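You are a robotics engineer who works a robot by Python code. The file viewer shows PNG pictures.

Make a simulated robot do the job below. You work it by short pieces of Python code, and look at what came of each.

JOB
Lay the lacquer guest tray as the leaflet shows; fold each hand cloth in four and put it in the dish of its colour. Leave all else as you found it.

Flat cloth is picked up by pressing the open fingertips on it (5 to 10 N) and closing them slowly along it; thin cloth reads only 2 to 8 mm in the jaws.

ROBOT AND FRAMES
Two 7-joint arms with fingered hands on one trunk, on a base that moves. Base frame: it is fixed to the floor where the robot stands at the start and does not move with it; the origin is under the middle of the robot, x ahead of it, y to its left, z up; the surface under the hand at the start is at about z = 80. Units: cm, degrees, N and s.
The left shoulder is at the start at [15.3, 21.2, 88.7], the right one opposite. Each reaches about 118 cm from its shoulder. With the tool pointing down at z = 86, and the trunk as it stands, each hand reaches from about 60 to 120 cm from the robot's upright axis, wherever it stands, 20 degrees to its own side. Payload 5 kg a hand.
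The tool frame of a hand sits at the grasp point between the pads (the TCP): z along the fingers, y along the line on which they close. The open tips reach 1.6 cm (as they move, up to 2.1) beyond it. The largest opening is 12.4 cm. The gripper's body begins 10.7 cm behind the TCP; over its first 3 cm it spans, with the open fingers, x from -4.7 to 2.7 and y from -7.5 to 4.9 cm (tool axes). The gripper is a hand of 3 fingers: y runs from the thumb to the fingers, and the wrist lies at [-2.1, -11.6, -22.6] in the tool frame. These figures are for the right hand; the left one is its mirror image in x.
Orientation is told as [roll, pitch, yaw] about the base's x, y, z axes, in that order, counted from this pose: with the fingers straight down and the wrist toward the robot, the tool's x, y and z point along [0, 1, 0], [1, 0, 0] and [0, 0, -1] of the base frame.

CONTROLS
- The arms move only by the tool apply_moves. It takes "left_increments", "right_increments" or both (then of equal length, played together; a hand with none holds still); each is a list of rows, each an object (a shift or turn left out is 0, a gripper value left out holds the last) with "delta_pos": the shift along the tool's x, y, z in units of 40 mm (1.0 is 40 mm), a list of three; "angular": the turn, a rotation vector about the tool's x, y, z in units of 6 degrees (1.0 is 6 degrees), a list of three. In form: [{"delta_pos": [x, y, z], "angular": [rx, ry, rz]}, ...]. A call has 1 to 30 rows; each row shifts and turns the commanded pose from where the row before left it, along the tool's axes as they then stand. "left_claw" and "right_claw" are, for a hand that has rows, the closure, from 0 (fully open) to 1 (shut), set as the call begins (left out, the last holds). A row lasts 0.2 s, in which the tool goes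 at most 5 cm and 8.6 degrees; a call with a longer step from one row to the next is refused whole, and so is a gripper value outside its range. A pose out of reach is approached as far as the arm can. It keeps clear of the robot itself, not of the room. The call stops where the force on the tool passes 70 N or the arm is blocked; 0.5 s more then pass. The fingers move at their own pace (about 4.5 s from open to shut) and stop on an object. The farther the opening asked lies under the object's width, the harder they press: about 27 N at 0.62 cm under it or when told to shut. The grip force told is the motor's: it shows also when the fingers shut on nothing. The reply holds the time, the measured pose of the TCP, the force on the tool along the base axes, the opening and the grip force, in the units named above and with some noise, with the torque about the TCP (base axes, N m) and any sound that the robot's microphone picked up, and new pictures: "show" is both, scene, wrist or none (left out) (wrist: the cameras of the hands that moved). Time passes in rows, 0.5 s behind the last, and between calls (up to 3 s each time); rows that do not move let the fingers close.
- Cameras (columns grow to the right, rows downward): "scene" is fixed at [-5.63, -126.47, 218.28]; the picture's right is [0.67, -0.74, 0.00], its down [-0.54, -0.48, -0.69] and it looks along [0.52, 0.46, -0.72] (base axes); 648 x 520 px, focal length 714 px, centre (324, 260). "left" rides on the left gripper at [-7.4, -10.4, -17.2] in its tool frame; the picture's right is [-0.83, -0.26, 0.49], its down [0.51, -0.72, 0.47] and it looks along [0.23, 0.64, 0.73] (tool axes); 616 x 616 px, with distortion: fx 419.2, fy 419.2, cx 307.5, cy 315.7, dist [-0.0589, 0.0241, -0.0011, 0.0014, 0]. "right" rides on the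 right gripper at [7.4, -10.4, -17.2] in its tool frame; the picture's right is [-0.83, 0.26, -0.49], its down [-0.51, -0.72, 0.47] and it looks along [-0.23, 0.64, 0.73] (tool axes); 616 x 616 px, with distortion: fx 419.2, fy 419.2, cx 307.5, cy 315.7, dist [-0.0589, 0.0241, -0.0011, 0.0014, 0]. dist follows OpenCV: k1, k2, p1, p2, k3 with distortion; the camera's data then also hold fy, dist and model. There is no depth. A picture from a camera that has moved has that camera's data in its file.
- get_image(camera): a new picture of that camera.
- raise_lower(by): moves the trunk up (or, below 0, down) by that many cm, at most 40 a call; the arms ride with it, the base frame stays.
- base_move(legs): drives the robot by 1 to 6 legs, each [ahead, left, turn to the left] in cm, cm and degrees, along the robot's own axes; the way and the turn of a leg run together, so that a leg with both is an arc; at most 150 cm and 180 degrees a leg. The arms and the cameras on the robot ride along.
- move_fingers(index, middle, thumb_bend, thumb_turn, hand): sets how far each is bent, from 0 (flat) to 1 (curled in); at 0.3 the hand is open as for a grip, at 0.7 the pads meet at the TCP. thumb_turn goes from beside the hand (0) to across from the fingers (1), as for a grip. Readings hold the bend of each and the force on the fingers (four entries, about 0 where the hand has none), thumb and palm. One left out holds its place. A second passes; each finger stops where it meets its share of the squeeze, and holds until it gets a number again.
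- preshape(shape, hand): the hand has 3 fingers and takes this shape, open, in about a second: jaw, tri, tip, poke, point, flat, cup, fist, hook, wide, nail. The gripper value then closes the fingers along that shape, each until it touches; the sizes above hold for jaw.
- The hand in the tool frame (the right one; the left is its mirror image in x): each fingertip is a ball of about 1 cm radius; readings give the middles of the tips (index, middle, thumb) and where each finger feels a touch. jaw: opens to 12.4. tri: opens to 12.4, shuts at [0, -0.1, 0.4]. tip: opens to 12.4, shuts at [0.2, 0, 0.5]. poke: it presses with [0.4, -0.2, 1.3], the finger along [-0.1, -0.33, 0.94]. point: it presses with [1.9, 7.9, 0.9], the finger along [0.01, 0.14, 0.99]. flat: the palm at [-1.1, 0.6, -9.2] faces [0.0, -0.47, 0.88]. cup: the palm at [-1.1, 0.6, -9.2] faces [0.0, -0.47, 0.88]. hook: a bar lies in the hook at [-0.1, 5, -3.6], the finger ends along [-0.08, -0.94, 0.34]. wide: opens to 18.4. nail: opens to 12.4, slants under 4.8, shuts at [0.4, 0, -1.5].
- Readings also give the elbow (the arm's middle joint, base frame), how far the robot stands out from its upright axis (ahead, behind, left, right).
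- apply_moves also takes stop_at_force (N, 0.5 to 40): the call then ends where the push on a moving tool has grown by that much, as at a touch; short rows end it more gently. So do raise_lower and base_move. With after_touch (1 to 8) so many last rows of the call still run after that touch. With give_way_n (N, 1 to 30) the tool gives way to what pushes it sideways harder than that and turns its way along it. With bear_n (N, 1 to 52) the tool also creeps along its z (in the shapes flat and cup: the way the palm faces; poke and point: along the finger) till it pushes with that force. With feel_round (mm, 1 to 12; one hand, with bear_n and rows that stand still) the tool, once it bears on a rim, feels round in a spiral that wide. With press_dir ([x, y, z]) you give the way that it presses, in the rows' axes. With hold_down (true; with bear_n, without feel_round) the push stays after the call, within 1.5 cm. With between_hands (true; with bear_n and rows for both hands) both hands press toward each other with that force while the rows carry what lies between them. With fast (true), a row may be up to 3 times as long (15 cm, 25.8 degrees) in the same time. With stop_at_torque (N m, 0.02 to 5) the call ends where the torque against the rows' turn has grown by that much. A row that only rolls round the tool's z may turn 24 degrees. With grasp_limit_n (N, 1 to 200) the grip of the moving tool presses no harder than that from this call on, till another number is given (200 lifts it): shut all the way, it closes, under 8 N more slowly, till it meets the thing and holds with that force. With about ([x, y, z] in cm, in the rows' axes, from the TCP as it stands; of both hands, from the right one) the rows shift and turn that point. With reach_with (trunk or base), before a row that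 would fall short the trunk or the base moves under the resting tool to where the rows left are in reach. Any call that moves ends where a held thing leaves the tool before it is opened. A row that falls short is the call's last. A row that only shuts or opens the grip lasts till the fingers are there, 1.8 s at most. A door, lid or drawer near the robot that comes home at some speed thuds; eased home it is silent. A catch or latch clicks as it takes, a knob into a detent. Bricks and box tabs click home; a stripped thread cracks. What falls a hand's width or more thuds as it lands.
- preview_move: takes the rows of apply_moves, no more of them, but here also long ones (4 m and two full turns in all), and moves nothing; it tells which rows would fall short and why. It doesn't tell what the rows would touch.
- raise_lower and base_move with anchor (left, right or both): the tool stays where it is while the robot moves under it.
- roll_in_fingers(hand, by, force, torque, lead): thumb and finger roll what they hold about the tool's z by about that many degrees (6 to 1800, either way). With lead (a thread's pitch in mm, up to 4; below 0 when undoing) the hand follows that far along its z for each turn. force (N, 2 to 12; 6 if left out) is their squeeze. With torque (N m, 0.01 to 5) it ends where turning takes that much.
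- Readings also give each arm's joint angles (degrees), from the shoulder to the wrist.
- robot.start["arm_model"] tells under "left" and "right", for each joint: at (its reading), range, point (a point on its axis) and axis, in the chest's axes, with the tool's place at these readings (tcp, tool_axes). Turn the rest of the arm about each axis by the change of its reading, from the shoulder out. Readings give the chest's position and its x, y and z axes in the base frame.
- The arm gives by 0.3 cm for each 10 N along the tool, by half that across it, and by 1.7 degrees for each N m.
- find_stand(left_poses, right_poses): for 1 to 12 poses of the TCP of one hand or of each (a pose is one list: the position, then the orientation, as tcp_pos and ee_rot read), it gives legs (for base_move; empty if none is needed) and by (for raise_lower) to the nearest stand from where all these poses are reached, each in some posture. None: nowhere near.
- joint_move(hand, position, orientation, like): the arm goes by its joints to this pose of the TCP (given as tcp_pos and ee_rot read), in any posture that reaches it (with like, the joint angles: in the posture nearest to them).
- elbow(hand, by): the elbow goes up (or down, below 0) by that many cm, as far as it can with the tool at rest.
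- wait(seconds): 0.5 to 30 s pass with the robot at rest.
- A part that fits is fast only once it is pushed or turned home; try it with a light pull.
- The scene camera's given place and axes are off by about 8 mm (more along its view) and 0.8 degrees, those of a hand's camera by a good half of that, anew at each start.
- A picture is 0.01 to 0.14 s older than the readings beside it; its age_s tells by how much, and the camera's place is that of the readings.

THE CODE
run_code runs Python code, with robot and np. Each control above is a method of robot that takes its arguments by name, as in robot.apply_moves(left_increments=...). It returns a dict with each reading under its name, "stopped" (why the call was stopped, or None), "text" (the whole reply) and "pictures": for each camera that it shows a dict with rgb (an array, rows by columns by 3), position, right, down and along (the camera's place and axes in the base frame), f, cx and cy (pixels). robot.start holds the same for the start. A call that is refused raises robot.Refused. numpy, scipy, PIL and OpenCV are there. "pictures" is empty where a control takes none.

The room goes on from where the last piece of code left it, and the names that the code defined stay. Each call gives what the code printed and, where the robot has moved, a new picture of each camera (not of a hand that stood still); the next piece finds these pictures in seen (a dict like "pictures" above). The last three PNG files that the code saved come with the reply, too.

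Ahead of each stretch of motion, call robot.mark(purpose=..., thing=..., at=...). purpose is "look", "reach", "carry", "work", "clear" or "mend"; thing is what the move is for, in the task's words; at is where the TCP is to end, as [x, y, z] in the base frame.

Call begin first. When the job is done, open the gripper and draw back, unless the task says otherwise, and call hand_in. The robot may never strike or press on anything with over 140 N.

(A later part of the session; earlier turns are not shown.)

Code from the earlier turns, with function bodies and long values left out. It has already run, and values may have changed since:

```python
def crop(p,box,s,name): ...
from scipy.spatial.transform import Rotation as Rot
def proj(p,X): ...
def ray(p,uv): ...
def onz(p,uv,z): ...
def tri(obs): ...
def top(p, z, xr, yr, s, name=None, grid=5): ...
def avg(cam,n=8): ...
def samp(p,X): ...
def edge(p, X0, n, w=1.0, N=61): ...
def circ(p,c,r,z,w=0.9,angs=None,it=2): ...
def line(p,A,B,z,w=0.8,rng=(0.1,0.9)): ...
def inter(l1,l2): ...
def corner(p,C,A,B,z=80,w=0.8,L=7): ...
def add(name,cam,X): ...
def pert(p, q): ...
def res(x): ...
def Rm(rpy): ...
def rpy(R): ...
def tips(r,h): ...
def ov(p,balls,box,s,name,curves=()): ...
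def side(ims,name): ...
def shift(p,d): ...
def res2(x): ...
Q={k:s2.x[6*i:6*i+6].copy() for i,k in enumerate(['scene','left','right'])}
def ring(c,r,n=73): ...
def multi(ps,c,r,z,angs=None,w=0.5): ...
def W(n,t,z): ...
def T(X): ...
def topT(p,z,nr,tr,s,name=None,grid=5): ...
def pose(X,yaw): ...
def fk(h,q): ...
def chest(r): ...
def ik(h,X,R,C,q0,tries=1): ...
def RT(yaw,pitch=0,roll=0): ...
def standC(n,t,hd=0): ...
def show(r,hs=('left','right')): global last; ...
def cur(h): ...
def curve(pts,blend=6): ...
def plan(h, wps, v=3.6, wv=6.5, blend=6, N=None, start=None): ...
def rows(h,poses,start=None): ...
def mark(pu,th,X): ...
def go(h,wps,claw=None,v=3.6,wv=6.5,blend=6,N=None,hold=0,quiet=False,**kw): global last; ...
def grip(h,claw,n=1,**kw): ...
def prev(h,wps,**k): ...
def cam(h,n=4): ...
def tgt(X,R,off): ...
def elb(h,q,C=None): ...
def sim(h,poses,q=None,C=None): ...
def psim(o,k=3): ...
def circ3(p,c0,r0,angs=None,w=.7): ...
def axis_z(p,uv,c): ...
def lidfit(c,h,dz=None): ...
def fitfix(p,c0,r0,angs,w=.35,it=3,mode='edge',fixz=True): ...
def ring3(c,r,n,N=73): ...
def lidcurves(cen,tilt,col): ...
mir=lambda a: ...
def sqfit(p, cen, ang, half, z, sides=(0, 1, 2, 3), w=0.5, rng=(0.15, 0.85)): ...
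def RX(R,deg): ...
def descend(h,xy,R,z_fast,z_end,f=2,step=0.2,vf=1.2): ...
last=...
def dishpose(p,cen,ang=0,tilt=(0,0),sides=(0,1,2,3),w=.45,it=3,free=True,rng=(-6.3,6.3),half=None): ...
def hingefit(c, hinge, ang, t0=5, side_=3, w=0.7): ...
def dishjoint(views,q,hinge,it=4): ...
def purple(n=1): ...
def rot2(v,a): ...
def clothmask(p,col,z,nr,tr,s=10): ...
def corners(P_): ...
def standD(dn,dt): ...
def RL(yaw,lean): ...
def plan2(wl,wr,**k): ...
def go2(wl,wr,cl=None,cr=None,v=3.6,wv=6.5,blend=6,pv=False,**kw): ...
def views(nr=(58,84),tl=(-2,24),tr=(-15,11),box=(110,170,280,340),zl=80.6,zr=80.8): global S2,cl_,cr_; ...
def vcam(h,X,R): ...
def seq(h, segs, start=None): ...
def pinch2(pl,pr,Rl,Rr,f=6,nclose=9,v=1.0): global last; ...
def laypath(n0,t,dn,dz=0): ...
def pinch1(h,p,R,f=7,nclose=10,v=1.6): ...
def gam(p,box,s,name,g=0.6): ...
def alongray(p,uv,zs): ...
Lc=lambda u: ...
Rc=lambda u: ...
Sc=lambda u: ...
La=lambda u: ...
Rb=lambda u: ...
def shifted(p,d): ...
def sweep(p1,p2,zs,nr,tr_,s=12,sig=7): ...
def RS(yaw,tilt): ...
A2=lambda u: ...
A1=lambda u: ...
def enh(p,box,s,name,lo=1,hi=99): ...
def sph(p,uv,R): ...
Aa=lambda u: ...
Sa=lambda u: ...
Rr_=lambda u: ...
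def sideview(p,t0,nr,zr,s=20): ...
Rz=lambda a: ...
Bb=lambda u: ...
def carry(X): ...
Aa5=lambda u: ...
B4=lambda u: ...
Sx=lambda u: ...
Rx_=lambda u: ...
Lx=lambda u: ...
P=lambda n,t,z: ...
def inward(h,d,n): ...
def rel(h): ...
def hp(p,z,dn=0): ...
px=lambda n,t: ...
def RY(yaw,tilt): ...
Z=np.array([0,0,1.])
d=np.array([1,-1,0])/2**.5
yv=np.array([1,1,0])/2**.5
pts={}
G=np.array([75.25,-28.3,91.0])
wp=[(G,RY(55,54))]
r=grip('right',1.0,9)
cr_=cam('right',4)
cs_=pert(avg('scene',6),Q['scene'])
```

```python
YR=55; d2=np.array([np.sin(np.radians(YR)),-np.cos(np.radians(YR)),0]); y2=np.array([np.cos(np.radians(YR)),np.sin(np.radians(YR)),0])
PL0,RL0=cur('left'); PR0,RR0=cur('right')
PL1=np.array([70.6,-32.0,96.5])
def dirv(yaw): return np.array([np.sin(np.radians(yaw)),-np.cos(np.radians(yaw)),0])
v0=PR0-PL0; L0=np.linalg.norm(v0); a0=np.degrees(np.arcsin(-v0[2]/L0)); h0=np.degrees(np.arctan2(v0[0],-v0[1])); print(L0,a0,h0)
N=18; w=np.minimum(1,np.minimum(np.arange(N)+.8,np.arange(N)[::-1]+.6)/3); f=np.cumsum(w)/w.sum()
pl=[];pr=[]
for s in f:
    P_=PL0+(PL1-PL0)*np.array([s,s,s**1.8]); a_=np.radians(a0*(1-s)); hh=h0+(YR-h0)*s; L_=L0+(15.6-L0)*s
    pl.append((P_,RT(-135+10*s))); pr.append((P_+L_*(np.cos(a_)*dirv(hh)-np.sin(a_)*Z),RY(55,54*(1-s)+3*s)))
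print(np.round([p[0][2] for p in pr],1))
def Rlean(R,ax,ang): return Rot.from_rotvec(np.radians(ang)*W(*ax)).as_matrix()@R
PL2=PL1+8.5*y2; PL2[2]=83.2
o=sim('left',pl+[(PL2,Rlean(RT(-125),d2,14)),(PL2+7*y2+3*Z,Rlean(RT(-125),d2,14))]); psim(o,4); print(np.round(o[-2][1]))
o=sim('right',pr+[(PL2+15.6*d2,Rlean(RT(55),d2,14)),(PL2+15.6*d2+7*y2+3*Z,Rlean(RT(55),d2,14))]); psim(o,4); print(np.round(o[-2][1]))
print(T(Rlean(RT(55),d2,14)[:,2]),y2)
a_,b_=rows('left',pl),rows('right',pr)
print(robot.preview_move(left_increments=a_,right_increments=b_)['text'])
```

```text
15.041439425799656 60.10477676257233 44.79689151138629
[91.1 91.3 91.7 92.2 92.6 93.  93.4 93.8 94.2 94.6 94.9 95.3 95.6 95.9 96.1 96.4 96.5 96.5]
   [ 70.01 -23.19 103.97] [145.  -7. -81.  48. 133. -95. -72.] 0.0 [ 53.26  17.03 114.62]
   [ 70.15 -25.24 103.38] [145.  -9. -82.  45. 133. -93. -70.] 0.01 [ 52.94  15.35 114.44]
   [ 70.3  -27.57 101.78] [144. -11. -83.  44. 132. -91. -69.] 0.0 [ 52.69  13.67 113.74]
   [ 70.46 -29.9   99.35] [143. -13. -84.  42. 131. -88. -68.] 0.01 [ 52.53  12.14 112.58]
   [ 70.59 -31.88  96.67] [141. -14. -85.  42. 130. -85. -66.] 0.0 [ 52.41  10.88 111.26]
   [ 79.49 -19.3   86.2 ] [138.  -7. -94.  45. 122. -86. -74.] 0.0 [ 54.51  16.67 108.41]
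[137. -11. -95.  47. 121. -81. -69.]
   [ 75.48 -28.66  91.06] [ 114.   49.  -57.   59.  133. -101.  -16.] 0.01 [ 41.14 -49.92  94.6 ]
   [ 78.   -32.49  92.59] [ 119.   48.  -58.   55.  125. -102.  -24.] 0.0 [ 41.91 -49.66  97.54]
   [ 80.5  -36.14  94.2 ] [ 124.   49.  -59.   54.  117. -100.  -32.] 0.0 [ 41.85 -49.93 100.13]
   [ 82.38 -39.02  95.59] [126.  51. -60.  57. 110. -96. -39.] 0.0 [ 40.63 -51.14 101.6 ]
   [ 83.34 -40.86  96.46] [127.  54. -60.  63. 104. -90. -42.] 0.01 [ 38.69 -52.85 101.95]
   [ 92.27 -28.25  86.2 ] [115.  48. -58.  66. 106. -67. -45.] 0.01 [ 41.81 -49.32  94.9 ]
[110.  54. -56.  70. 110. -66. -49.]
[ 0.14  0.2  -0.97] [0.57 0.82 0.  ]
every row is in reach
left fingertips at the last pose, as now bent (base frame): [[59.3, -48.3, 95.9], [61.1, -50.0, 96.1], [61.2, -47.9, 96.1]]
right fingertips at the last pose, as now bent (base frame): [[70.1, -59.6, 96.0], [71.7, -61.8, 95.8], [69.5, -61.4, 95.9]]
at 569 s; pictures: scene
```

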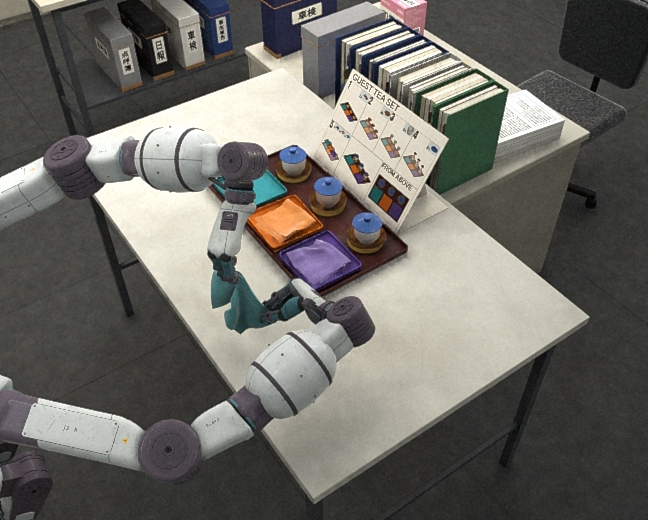

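```python
YR=62; d2=dirv(YR); y2=np.array([np.cos(np.radians(YR)),np.sin(np.radians(YR)),0])
PL1=np.array([70.5,-33.0,96.5])
pl=[];pr=[]
for s in f:
    P_=PL0+(PL1-PL0)*np.array([s,s,s**1.8]); a_=np.radians(a0*(1-s)); hh=h0+(YR-h0)*s; L_=L0+(15.6-L0)*s
    pl.append((P_,RT(-135+(YR-45)*s))); pr.append((P_+L_*(np.cos(a_)*dirv(hh)-np.sin(a_)*Z),RY(55+(YR-55)*s,54*(1-s)+3*s)))
a_,b_=rows('left',pl),rows('right',pr)
t_=robot.preview_move(left_increments=a_,right_increments=b_)['text']; print(t_)
if 'every row' in t_:
    mark('mend','teal hand cloth',pr[-1][0])
    r=robot.apply_moves(left_increments=a_,right_increments=b_); show(r)
    cl_=cam('left',4); cr_=cam('right',4); cs_=pert(avg('scene',6),Q['scene'])
    gam(cr_,(0,150,466,616),2,'a.png',0.55); gam(cl_,(150,150,616,616),2,'b.png',0.55); gam(cs_,(200,260,360,420),5,'c.png',0.8)
```

```text
every row is in reach
left fingertips at the last pose, as now bent (base frame): [[58.9, -49.4, 95.9], [60.9, -50.8, 96.1], [60.7, -48.8, 96.1]]
right fingertips at the last pose, as now bent (base frame): [[71.0, -59.3, 96.0], [72.8, -61.3, 95.8], [70.6, -61.2, 95.9]]
t 576.1 stopped None
  left T [ 70.49 -32.96  96.47] rot [   0.     0.3 -118.1] F [0.5, -0.7, 0.2] tq [0.02, -0.04, -0.01] w 0.0 g 26.9 ff [0.1, 0.0, 0.0, 0.0, 0.0, 0.0] 
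     q [141.1, -13.3, -85.7, 45.2, 128.2, -79.7, -59.0] elb [ 52.61  11.85 111.71]
  right T [ 84.36 -40.38  96.44] rot [ 3.3 -0.1 62.1] F [-0.5, 0.5, -0.2] tq [0.01, -0.01, 0.01] w 0.0 g 26.7 ff [0.1, 0.1, 0.0, 0.0, 0.0, 0.0] 
     q [126.9, 50.3, -59.2, 57.4, 104.9, -93.7, -50.2] elb [ 40.74 -50.87 102.51]
  > left joints allow a turn about the tool's z of: [20.0, -130.0]
  > right joints allow a turn about the tool's z of: [70.0, -40.0]
at 577 s; pictures: scene, right, left, a.png, b.png, c.png
```

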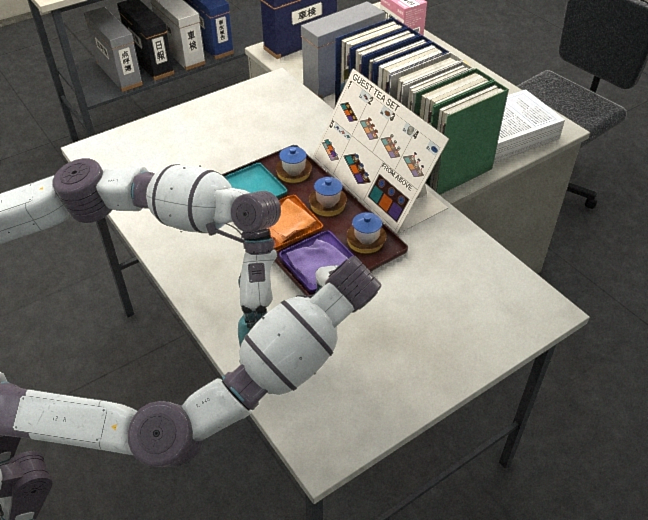

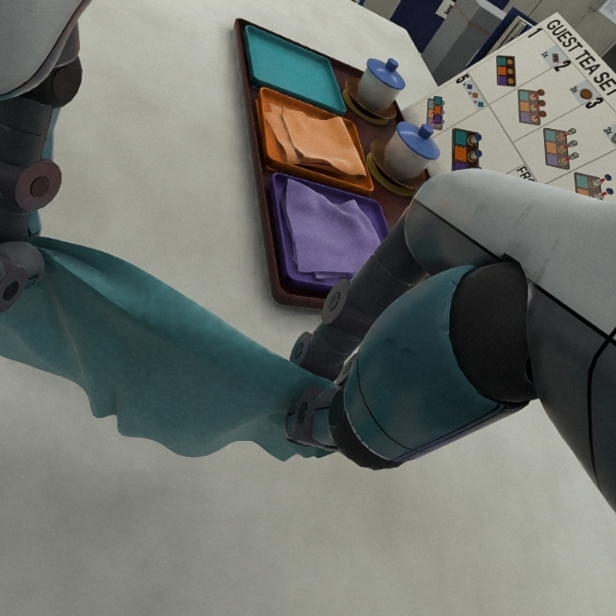

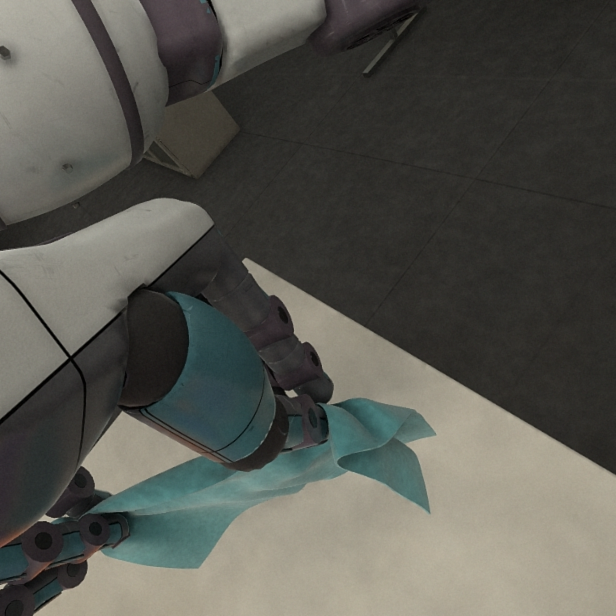

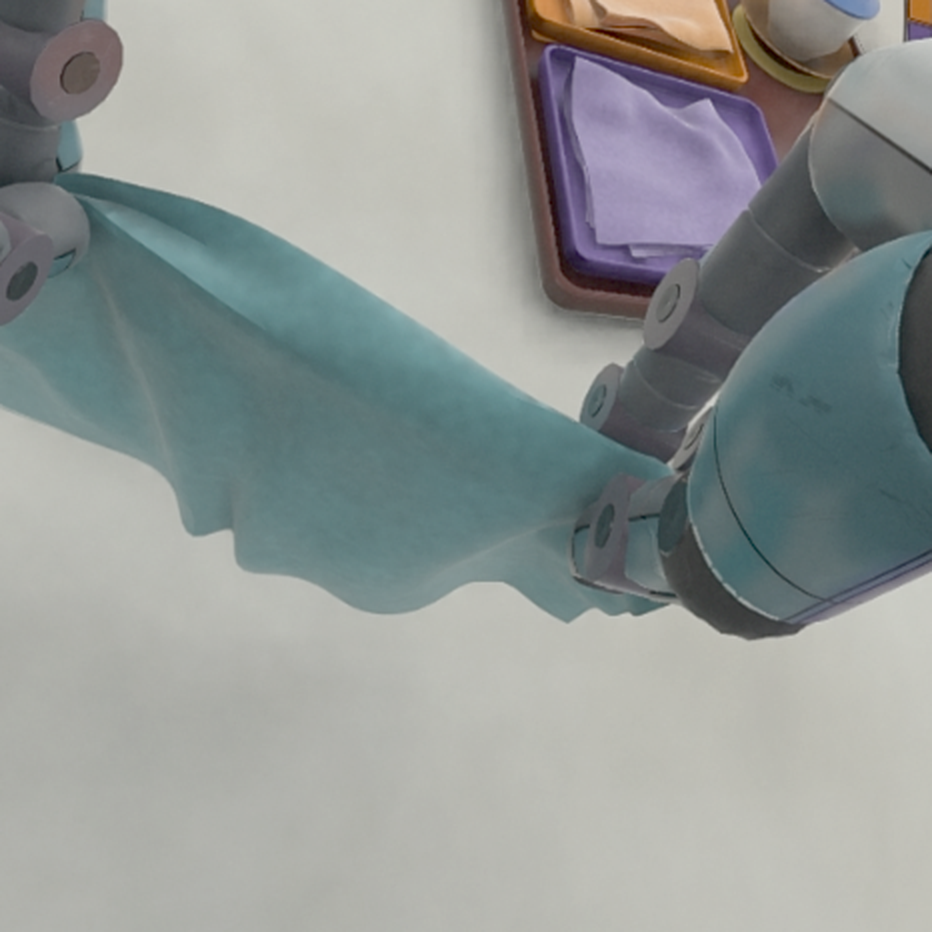

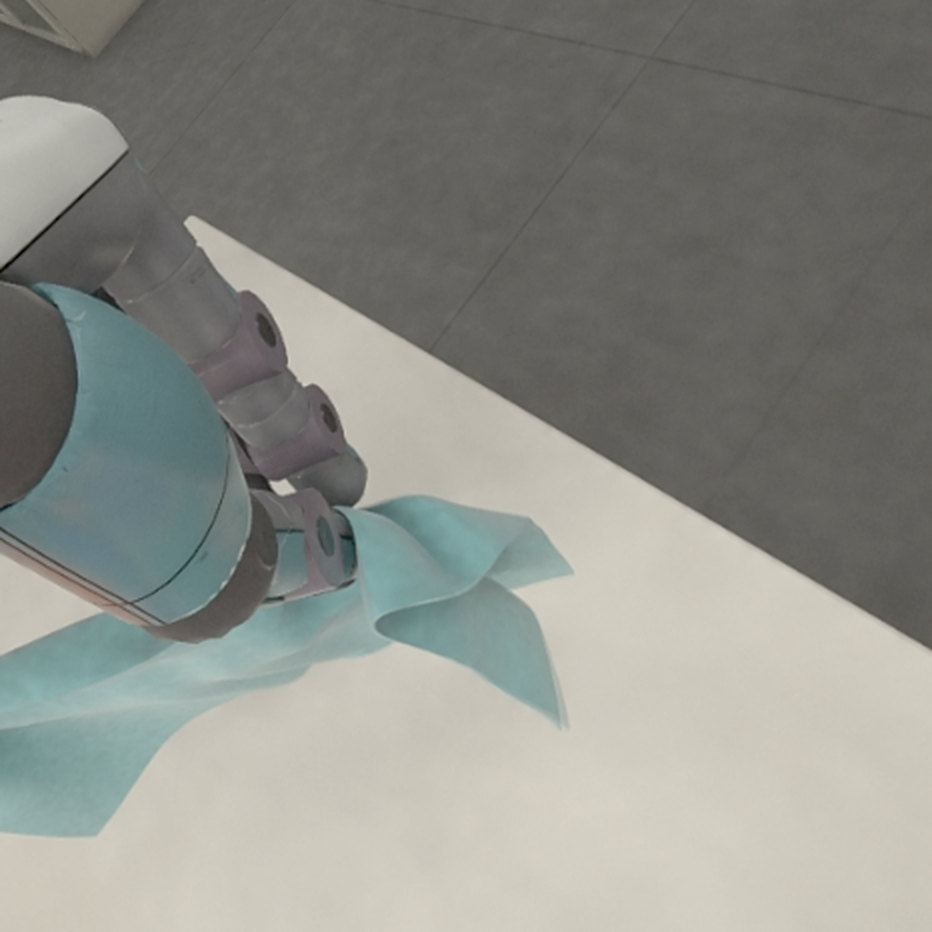

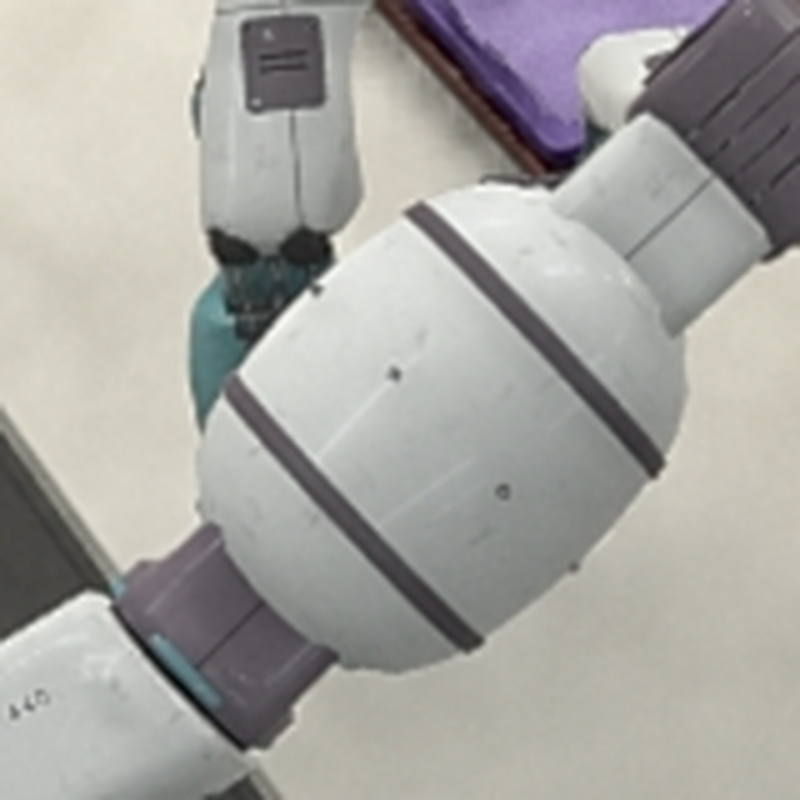

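```python
PL=cur('left')[0]
def loc(p,uv,zs):
    print(uv,[tuple(np.round([(X-PL)@d2,(X-PL)@y2,X[2]],1).tolist()) for X in [T(onz(p,np.array(uv,float),z)[0]) for z in zs]])
print('left cam',[(round(float((T(c['position'])-PL)@d2),1),round(float((T(c['position'])-PL)@y2),1)) for c in (cl_,cr_)])
for uv in [(430,513),(435,435),(199,568),(245,510),(300,490),(340,465),(415,409)]: loc(cl_,uv,[84,86,88,92,95])
print('right cam')
for uv in [(97,417),(120,434),(190,457),(245,440),(284,461),(322,457),(5,355)]: loc(cr_,uv,[84,85.5,87,89])
gam(cl_,(60,380,460,600),2.5,'b.png',0.55)
```

```text
left cam [(-7.4, 10.8), (9.9, -10.0)]
(430, 513) [(-1.3, 4.8, 84.0), (-1.7, 5.2, 86.0), (-2.1, 5.6, 88.0), (-2.9, 6.4, 92.0), (-3.5, 7.0, 95.0)]
(435, 435) [(-3.9, 0.4, 84.0), (-4.1, 1.1, 86.0), (-4.3, 1.8, 88.0), (-4.8, 3.2, 92.0), (-5.2, 4.2, 95.0)]
(199, 568) [(18.1, 1.8, 84.0), (16.4, 2.4, 86.0), (14.7, 3.0, 88.0), (11.3, 4.2, 92.0), (8.8, 5.1, 95.0)]
(245, 510) [(12.8, -0.9, 84.0), (11.4, -0.1, 86.0), (10.1, 0.6, 88.0), (7.4, 2.2, 92.0), (5.4, 3.4, 95.0)]
(300, 490) [(7.4, -0.4, 84.0), (6.5, 0.3, 86.0), (5.5, 1.1, 88.0), (3.5, 2.6, 92.0), (2.0, 3.7, 95.0)]
(340, 465) [(3.6, -0.8, 84.0), (2.9, -0.0, 86.0), (2.1, 0.8, 88.0), (0.7, 2.3, 92.0), (-0.4, 3.5, 95.0)]
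(415, 409) [(-3.4, -2.0, 84.0), (-3.7, -1.2, 86.0), (-3.9, -0.3, 88.0), (-4.5, 1.4, 92.0), (-4.9, 2.7, 95.0)]
right cam
(97, 417) [(6.1, -1.3, 84.0), (6.3, -1.7, 85.5), (6.5, -2.2, 87.0), (6.8, -2.8, 89.0)]
(120, 434) [(7.9, -1.6, 84.0), (8.0, -2.0, 85.5), (8.1, -2.5, 87.0), (8.3, -3.1, 89.0)]
(190, 457) [(12.7, -1.0, 84.0), (12.5, -1.5, 85.5), (12.4, -1.9, 87.0), (12.2, -2.5, 89.0)]
(245, 440) [(15.7, 1.8, 84.0), (15.4, 1.2, 85.5), (15.1, 0.6, 87.0), (14.7, -0.3, 89.0)]
(284, 461) [(19.1, 1.6, 84.0), (18.6, 1.0, 85.5), (18.1, 0.4, 87.0), (17.5, -0.4, 89.0)]
(322, 457) [(21.9, 3.3, 84.0), (21.3, 2.6, 85.5), (20.7, 1.9, 87.0), (19.8, 1.0, 89.0)]
(5, 355) [(-0.8, -0.3, 84.0), (-0.2, -0.8, 85.5), (0.3, -1.3, 87.0), (1.0, -2.0, 89.0)]
at 577 s; pictures: b.png
```

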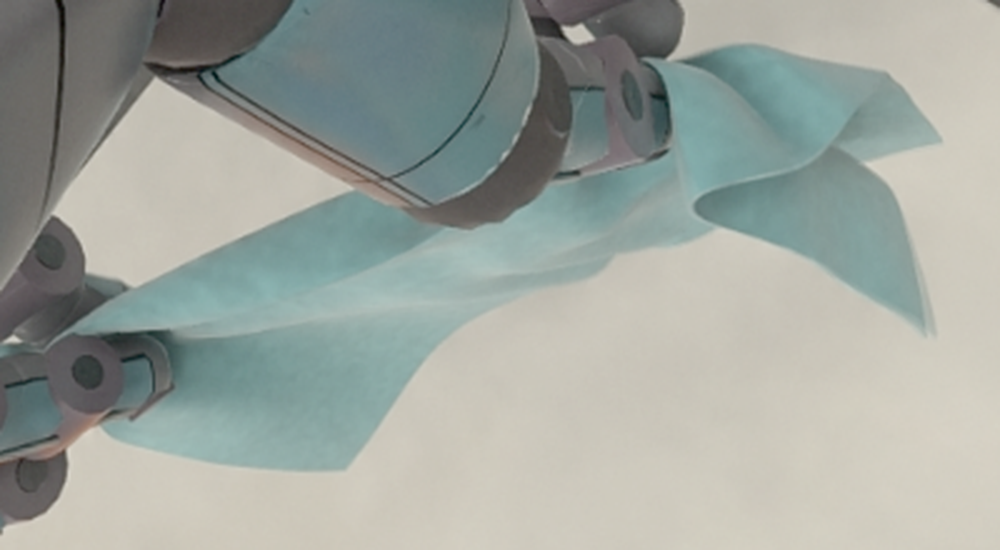

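```python
RLh=cur('left')[1]; RRh=RY(YR,3); RLh=RT(YR-180)
sep=cur('right')[0]-cur('left')[0]; print(sep,np.linalg.norm(sep)); sep=sep*15.55/np.linalg.norm(sep); sep[2]=0.1
S0_=np.array([76.3,-24.5,0.])
prof=[(0.3,95.3,0),(-1.0,92.3,2),(-5,87.6,8),(-9,84.2,13),(-10.8,83.2,14)]
wl=[(S0_+a*y2+z*Z,Rlean(RLh,d2,l)) for a,z,l in prof]
wr=[(S0_+a*y2+z*Z+sep,Rlean(RRh,d2,l)) for a,z,l in prof]
pl=plan('left',wl,v=1.2,blend=2.5)
R_rel=RLh.T@RRh
pr=[(p+cur('right')[0]-cur('left')[0]+(sep-(cur('right')[0]-cur('left')[0]))*min(1,(i+1)/6),R@R_rel) for i,(p,R) in enumerate(pl)]
print(len(pl)); psim(sim('left',pl),6); psim(sim('right',pr),6)
a_,b_=rows('left',pl),rows('right',pr)
t_=robot.preview_move(left_increments=a_,right_increments=b_)['text']; print(t_)
if 'every row' in t_:
    mark('mend','teal hand cloth',pr[-1][0])
    r=robot.apply_moves(left_increments=a_,right_increments=b_); show(r)
    cl_=cam('left',4); cr_=cam('right',4); cs_=pert(avg('scene',6),Q['scene'])
    topT(cl_,80.5,(60,98),(-48,-12),22,'a.png',2); topT(cr_,80.5,(60,98),(-48,-12),22,'b.png',2); topT(cs_,80.4,(60,98),(-48,-12),22,'c.png',2)
```

```text
[13.87 -7.42 -0.03] 15.731045737648849
24
   [ 70.71 -32.63  96.43] [141. -13. -86.  45. 128. -80. -59.] 0.0 [ 52.69  12.07 111.61]
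   [ 74.57 -26.98  95.67] [140.  -8. -86.  45. 128. -82. -63.] 0.01 [ 53.83  15.72 110.86]
   [ 75.34 -26.31  91.09] [138.  -8. -88.  46. 126. -81. -64.] 0.01 [ 54.13  15.77 109.22]
   [ 73.02 -30.67  85.91] [137. -14. -93.  45. 122. -78. -60.] 0.02 [ 52.92  10.99 108.24]
   [ 71.23 -34.04  83.2 ] [137. -19. -95.  42. 120. -77. -59.] 0.0 [ 51.52   7.1  107.36]
   [ 84.56 -40.04  96.42] [127.  50. -59.  58. 105. -93. -50.] 0.01 [ 40.8  -50.88 102.46]
   [ 88.28 -34.32  95.77] [128.  44. -60.  55. 103. -91. -48.] 0.02 [ 44.22 -47.29 102.71]
   [ 89.05 -33.65  91.19] [123.  45. -59.  56. 105. -86. -50.] 0.0 [ 43.61 -47.91  99.81]
   [ 86.73 -38.01  86.01] [114.  52. -55.  60. 111. -81. -56.] 0.0 [ 39.26 -51.72  95.79]
   [ 84.94 -41.37  83.3 ] [110.  55. -52.  60. 115. -80. -61.] 0.0 [ 36.68 -53.52  94.13]
every row is in reach
left fingertips at the last pose, as now bent (base frame): [[59.4, -50.5, 82.5], [61.3, -52.0, 82.8], [61.2, -50.0, 83.1]]
right fingertips at the last pose, as now bent (base frame): [[71.4, -60.3, 82.9], [73.3, -62.3, 82.7], [71.2, -62.2, 82.6]]
t 585.6 stopped None
  left T [ 71.23 -34.02  83.22] rot [   0.1   13.7 -118. ] F [-0.1, -0.2, 0.3] tq [0.04, -0.05, 0.0] w 0.0 g 26.4 ff [0.0, 0.0, 0.0, 0.1, 0.0, 0.1] 
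     q [136.2, -18.9, -93.2, 42.9, 117.7, -78.1, -58.2] elb [ 51.82   7.41 106.61]
  right T [ 84.96 -41.24  83.28] rot [  3.  -14.2  62.2] F [0.1, 0.2, 0.0] tq [-0.01, 0.01, 0.0] w 0.0 g 27.2 ff [0.0, 0.0, 0.1, 0.1, 0.1, 0.1] 
     q [110.2, 55.0, -52.5, 60.0, 115.9, -80.0, -61.4] elb [ 36.8  -53.55  93.93]
  > left joints allow a turn about the tool's z of: [0.0, -130.0]
  > right joints allow a turn about the tool's z of: [70.0, -50.0]
at 587 s; pictures: scene, right, left, a.png, b.png, c.png
```

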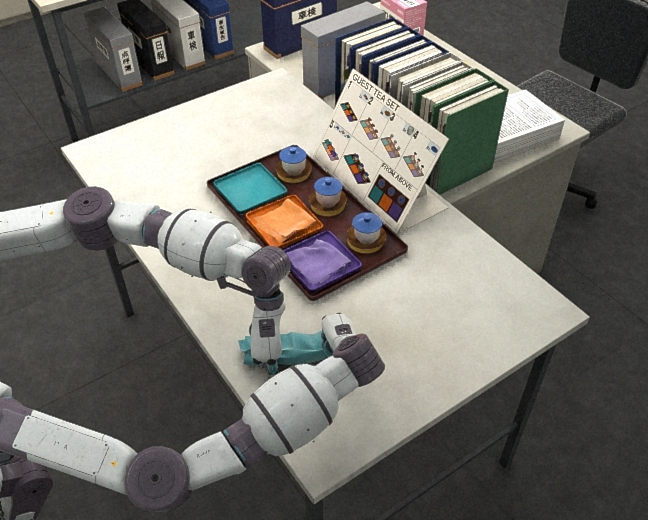

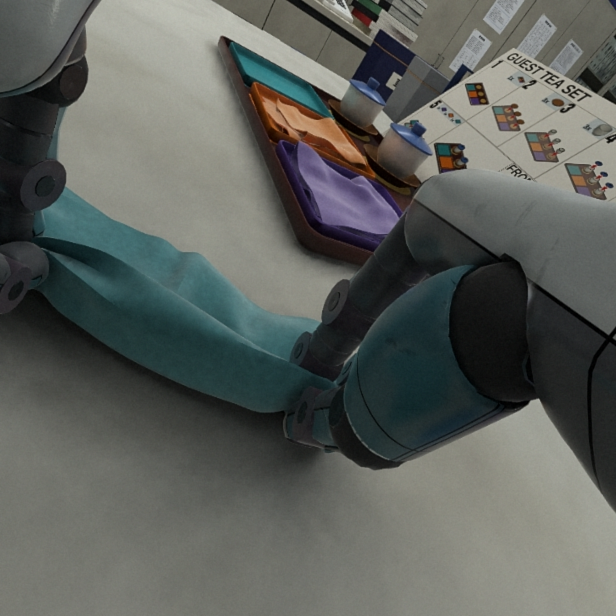

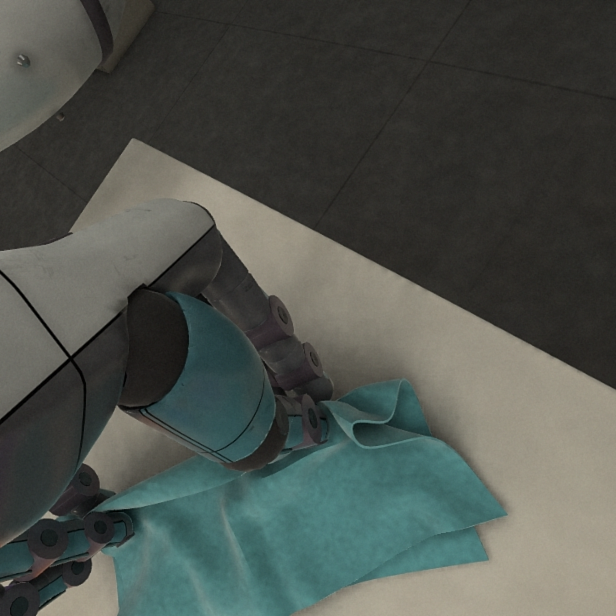

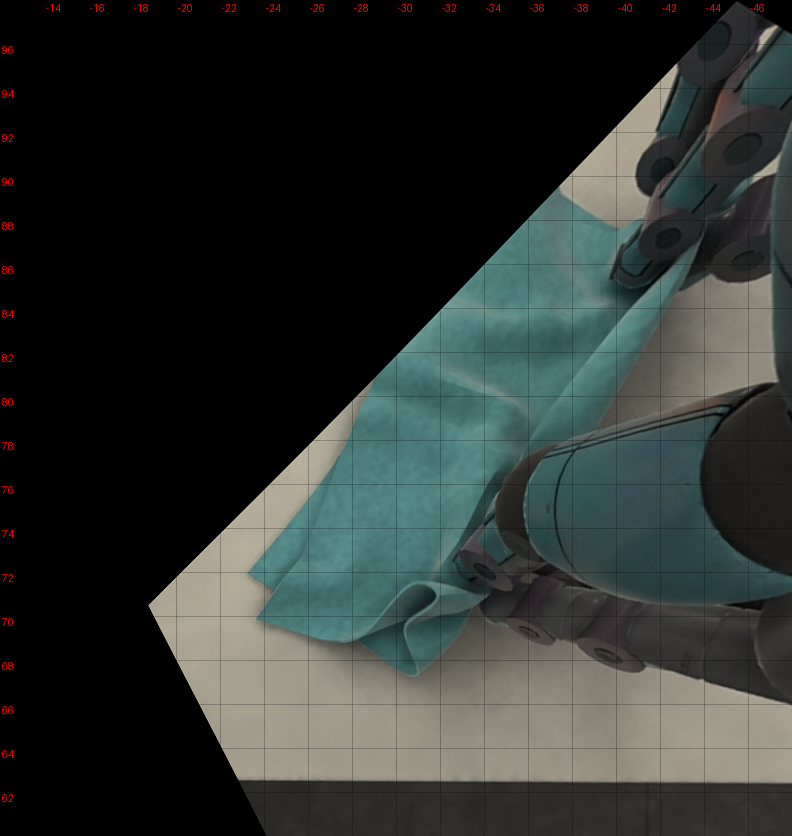

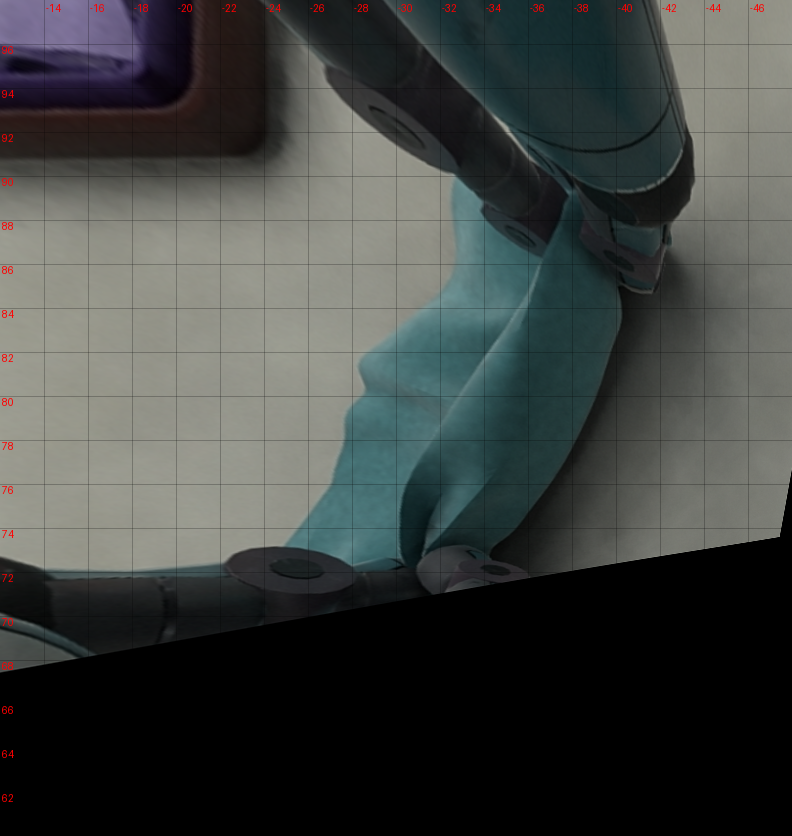

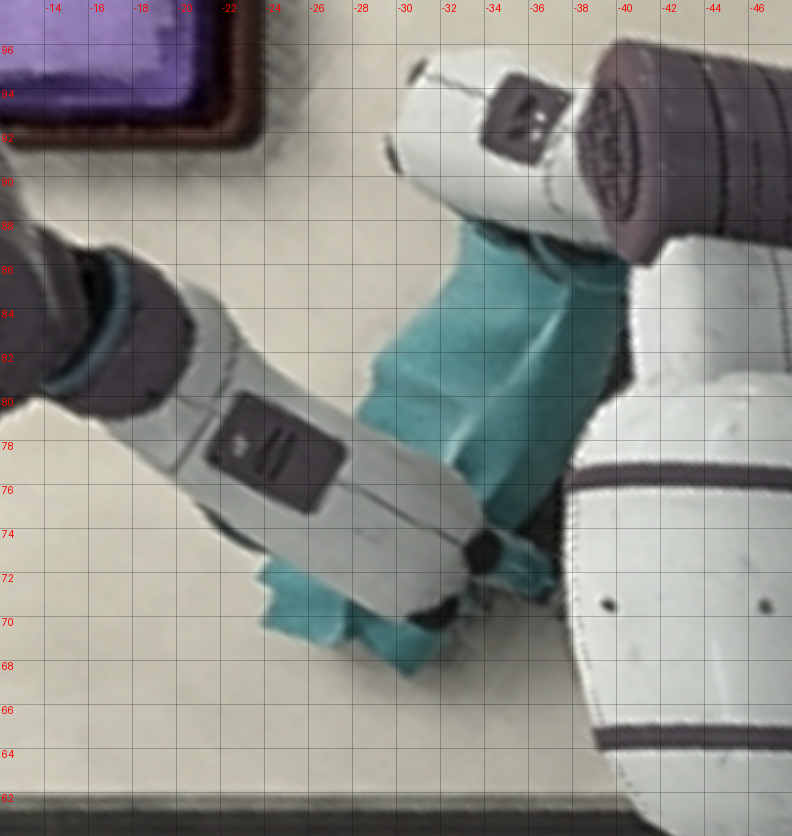

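```python
mark('mend','teal hand cloth',cur('left')[0]-2.2*y2+0.3*Z)
p_,R_=cur('left'); s_=np.cumsum([0,0.05,.25,.3,.3,.3,.3,.3,.25,.15])
r=robot.apply_moves(left_increments=rows('left',[(p_-a*y2+a*0.14*Z,R_) for a in s_]),left_claw=0.52); show(r)
cl_=cam('left',4); cr_=cam('right',4); cs_=pert(avg('scene',6),Q['scene'])
gam(cl_,(90,330,540,616),2.2,'a.png',0.55); gam(cr_,(0,160,380,480),2.6,'b.png',0.55)
```

```text
t 590.1 stopped None
  left T [ 70.2  -35.96  83.52] rot [   0.1   13.7 -118. ] F [-0.1, -0.2, 0.1] tq [0.04, -0.04, -0.02] w 5.79 g 0.1 ff [0.1, 0.0, 0.0, 0.0, 0.0, 0.0] 
     q [136.2, -21.3, -92.5, 40.8, 117.2, -78.5, -57.7] elb [ 50.96   5.51 106.59]
  right T [ 84.95 -41.26  83.27] rot [  3.  -14.2  62.2] F [0.0, 0.0, 0.0] tq [0.0, -0.01, 0.0] w 0.0 g 26.7 ff [0.0, 0.0, 0.1, 0.1, 0.0, 0.0] 
     q [110.2, 54.9, -52.6, 60.0, 115.9, -80.1, -61.4] elb [ 36.8  -53.55  93.93]
  > left joints allow a turn about the tool's z of: [0.0, -120.0]
at 591 s; pictures: scene, left, a.png, b.png
```

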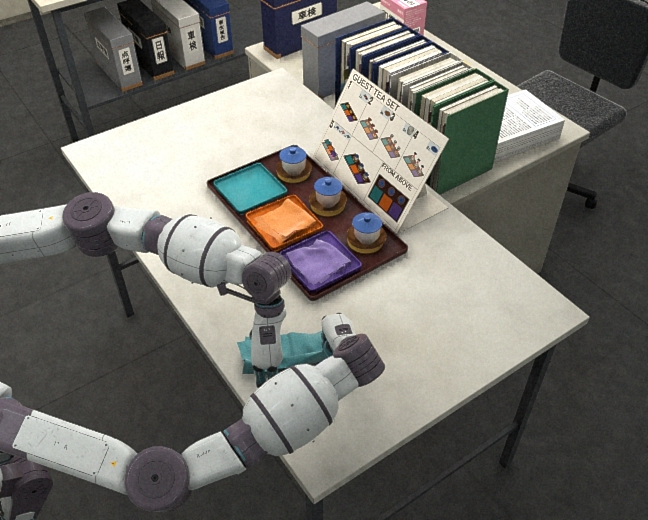

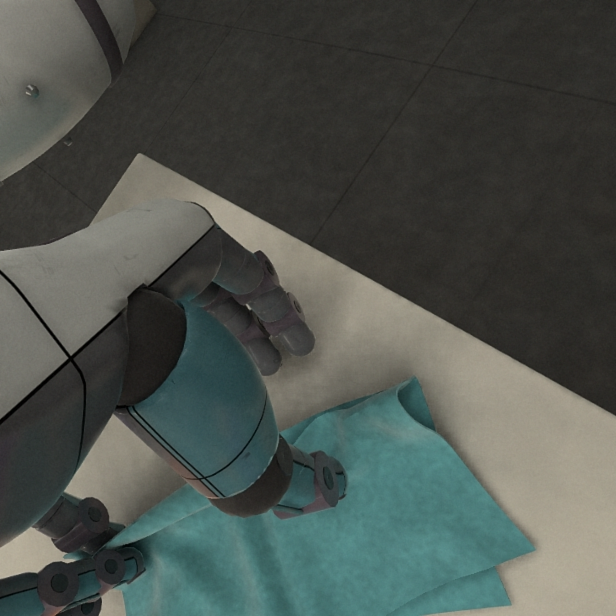

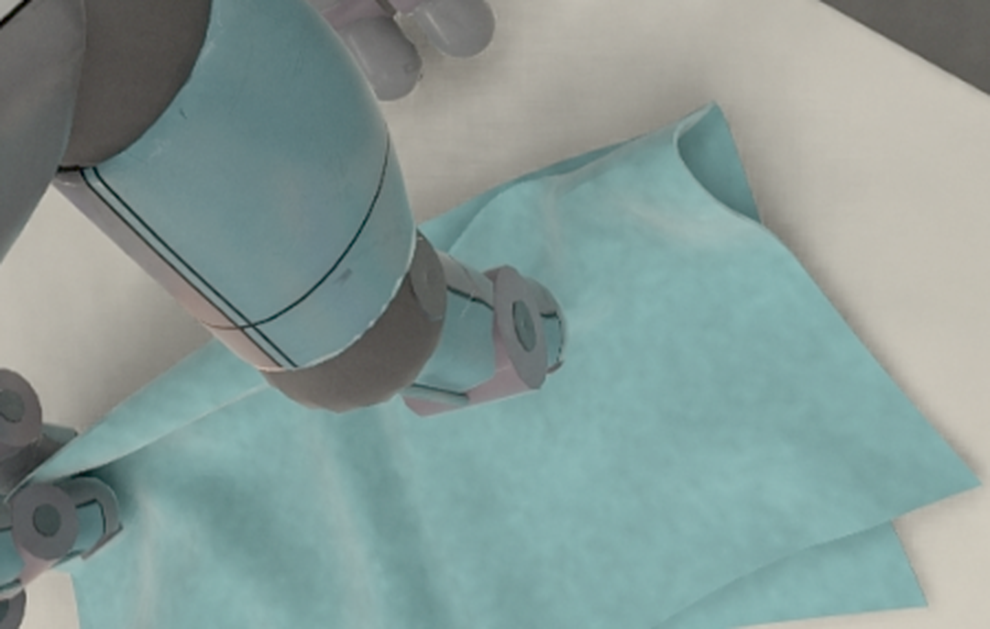

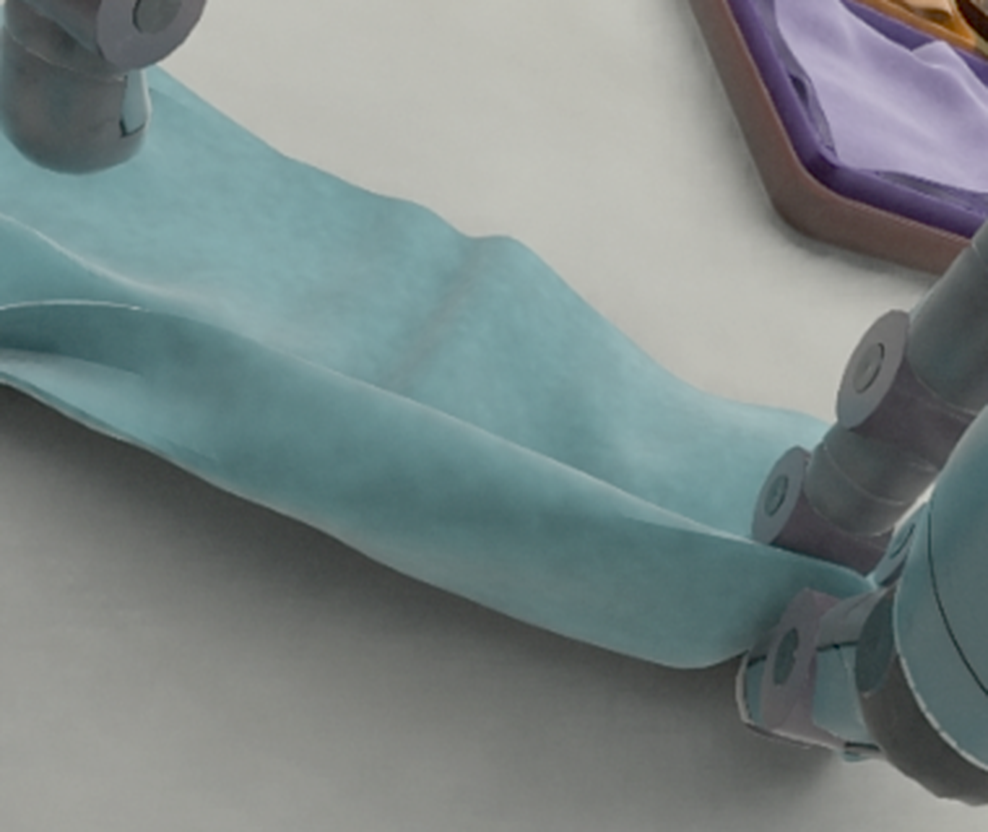

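```python
mark('clear','teal hand cloth',cur('right')[0]-7.5*y2+3.2*Z)
dn=[0,0.1,.35,.35,.35,.35,.4,.4,.45,.5,.6,.65,.65,.65,.65,.55,.35,.1]
dz=[0,0,0.03,0.03,0.03,0.03,0.03,0,0,0,0.03,0.05,0.1,0.25,0.5,0.8,0.9,0.5]
p_,R_=cur('right'); pr=[(p_-a*y2+b*Z,R_) for a,b in zip(np.cumsum(dn),np.cumsum(dz))]
p_,R_=cur('left'); pl=plan('left',[(p_-2.5*y2+0.6*Z,R_),(p_-3*y2+4.5*Z,Rlean(RT(-105),d2,8))],N=len(pr),blend=1.5)
a_,b_=rows('left',pl),rows('right',pr)
t_=robot.preview_move(left_increments=a_,right_increments=b_)['text']; print(t_)
if 'every row' in t_:
    r=robot.apply_moves(left_increments=a_,right_increments=b_,right_claw=0.6); show(r)
    cl_=cam('left',4); cr_=cam('right',4); cs_=pert(avg('scene',6),Q['scene'])
    topT(cl_,80.5,(60,98),(-50,-14),22,'a.png',2); topT(cr_,80.5,(60,98),(-50,-14),22,'b.png',2); topT(cs_,80.4,(60,98),(-50,-14),22,'c.png',2)
```

```text
left hand would fall short: row 5 (row 5: joint 2 at its end (1 is at the shoulder); short by 0.6 cm and 0.0 degrees; another posture of the arm reaches the last pose; with reach_with the robot looks for a place from which the rows are in reach)
left fingertips at the last pose, as now bent (base frame): [[54.2, -57.6, 87.0], [56.3, -58.9, 87.1], [58.8, -51.2, 88.2]]
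right fingertips at the last pose, as now bent (base frame): [[66.4, -65.7, 86.1], [68.2, -67.7, 86.0], [66.1, -67.6, 85.9]]
at 592 s; pictures: scene
```

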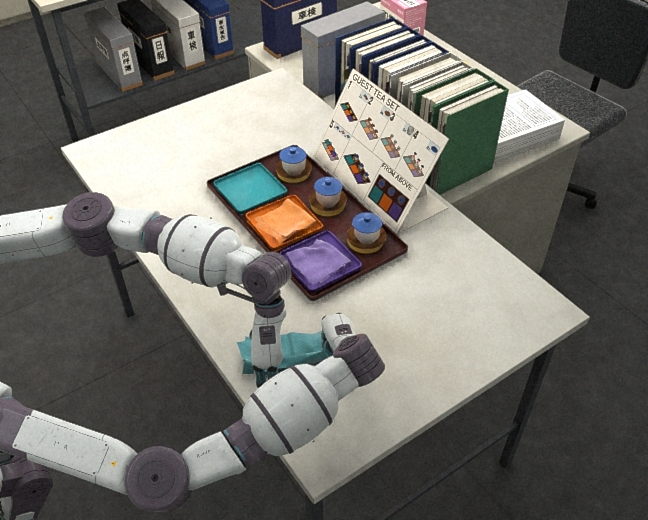

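```python
p_,R_=cur('left'); pl=plan('left',[(p_+3.5*Z,Rlean(RT(-114),d2,10)),(np.array([71.5,-28.5,89.5]),RT(-80))],N=len(pr),blend=2)
a_,b_=rows('left',pl),rows('right',pr)
t_=robot.preview_move(left_increments=a_,right_increments=b_)['text']; print(t_)
if 'every row' in t_:
    r=robot.apply_moves(left_increments=a_,right_increments=b_,right_claw=0.6); show(r)
    cl_=cam('left',4); cr_=cam('right',4); cs_=pert(avg('scene',6),Q['scene'])
    topT(cl_,80.5,(60,98),(-50,-14),22,'a.png',2); topT(cr_,80.5,(60,98),(-50,-14),22,'b.png',2); topT(cs_,80.4,(60,98),(-50,-14),22,'c.png',2)
```

```text
every row is in reach
left fingertips at the last pose, as now bent (base frame): [[60.7, -49.4, 89.0], [63.2, -49.7, 89.0], [62.3, -41.5, 89.2]]
right fingertips at the last pose, as now bent (base frame): [[66.4, -65.7, 86.1], [68.2, -67.7, 86.0], [66.1, -67.6, 85.9]]
t 597.4 stopped None
  left T [ 71.46 -28.57  89.54] rot [ -0.3   0.5 -79.8] F [-0.1, -0.5, 0.0] tq [0.08, -0.04, -0.01] w 5.79 g 0.0 ff [0.0, 0.0, 0.0, 0.1, 0.0, 0.0] 
     q [143.1, 1.5, -95.9, 74.3, 110.6, -52.3, -9.9] elb [ 54.72  23.97 112.5 ]
  right T [ 81.46 -47.9   86.57] rot [  3.  -14.3  62.2] F [-0.2, -0.3, 0.1] tq [0.03, -0.03, -0.01] w 5.0 g 0.0 ff [0.1, 0.0, 0.0, 0.0, 0.0, 0.1] 
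     q [111.8, 59.2, -51.2, 58.0, 117.6, -85.8, -63.9] elb [ 34.24 -55.65  95.6 ]
  > left joints allow a turn about the tool's z of: [70.0, -140.0]
  > right joints allow a turn about the tool's z of: [230.0, -40.0]
at 597 s; pictures: scene, right, left, a.png, b.png, c.png
```

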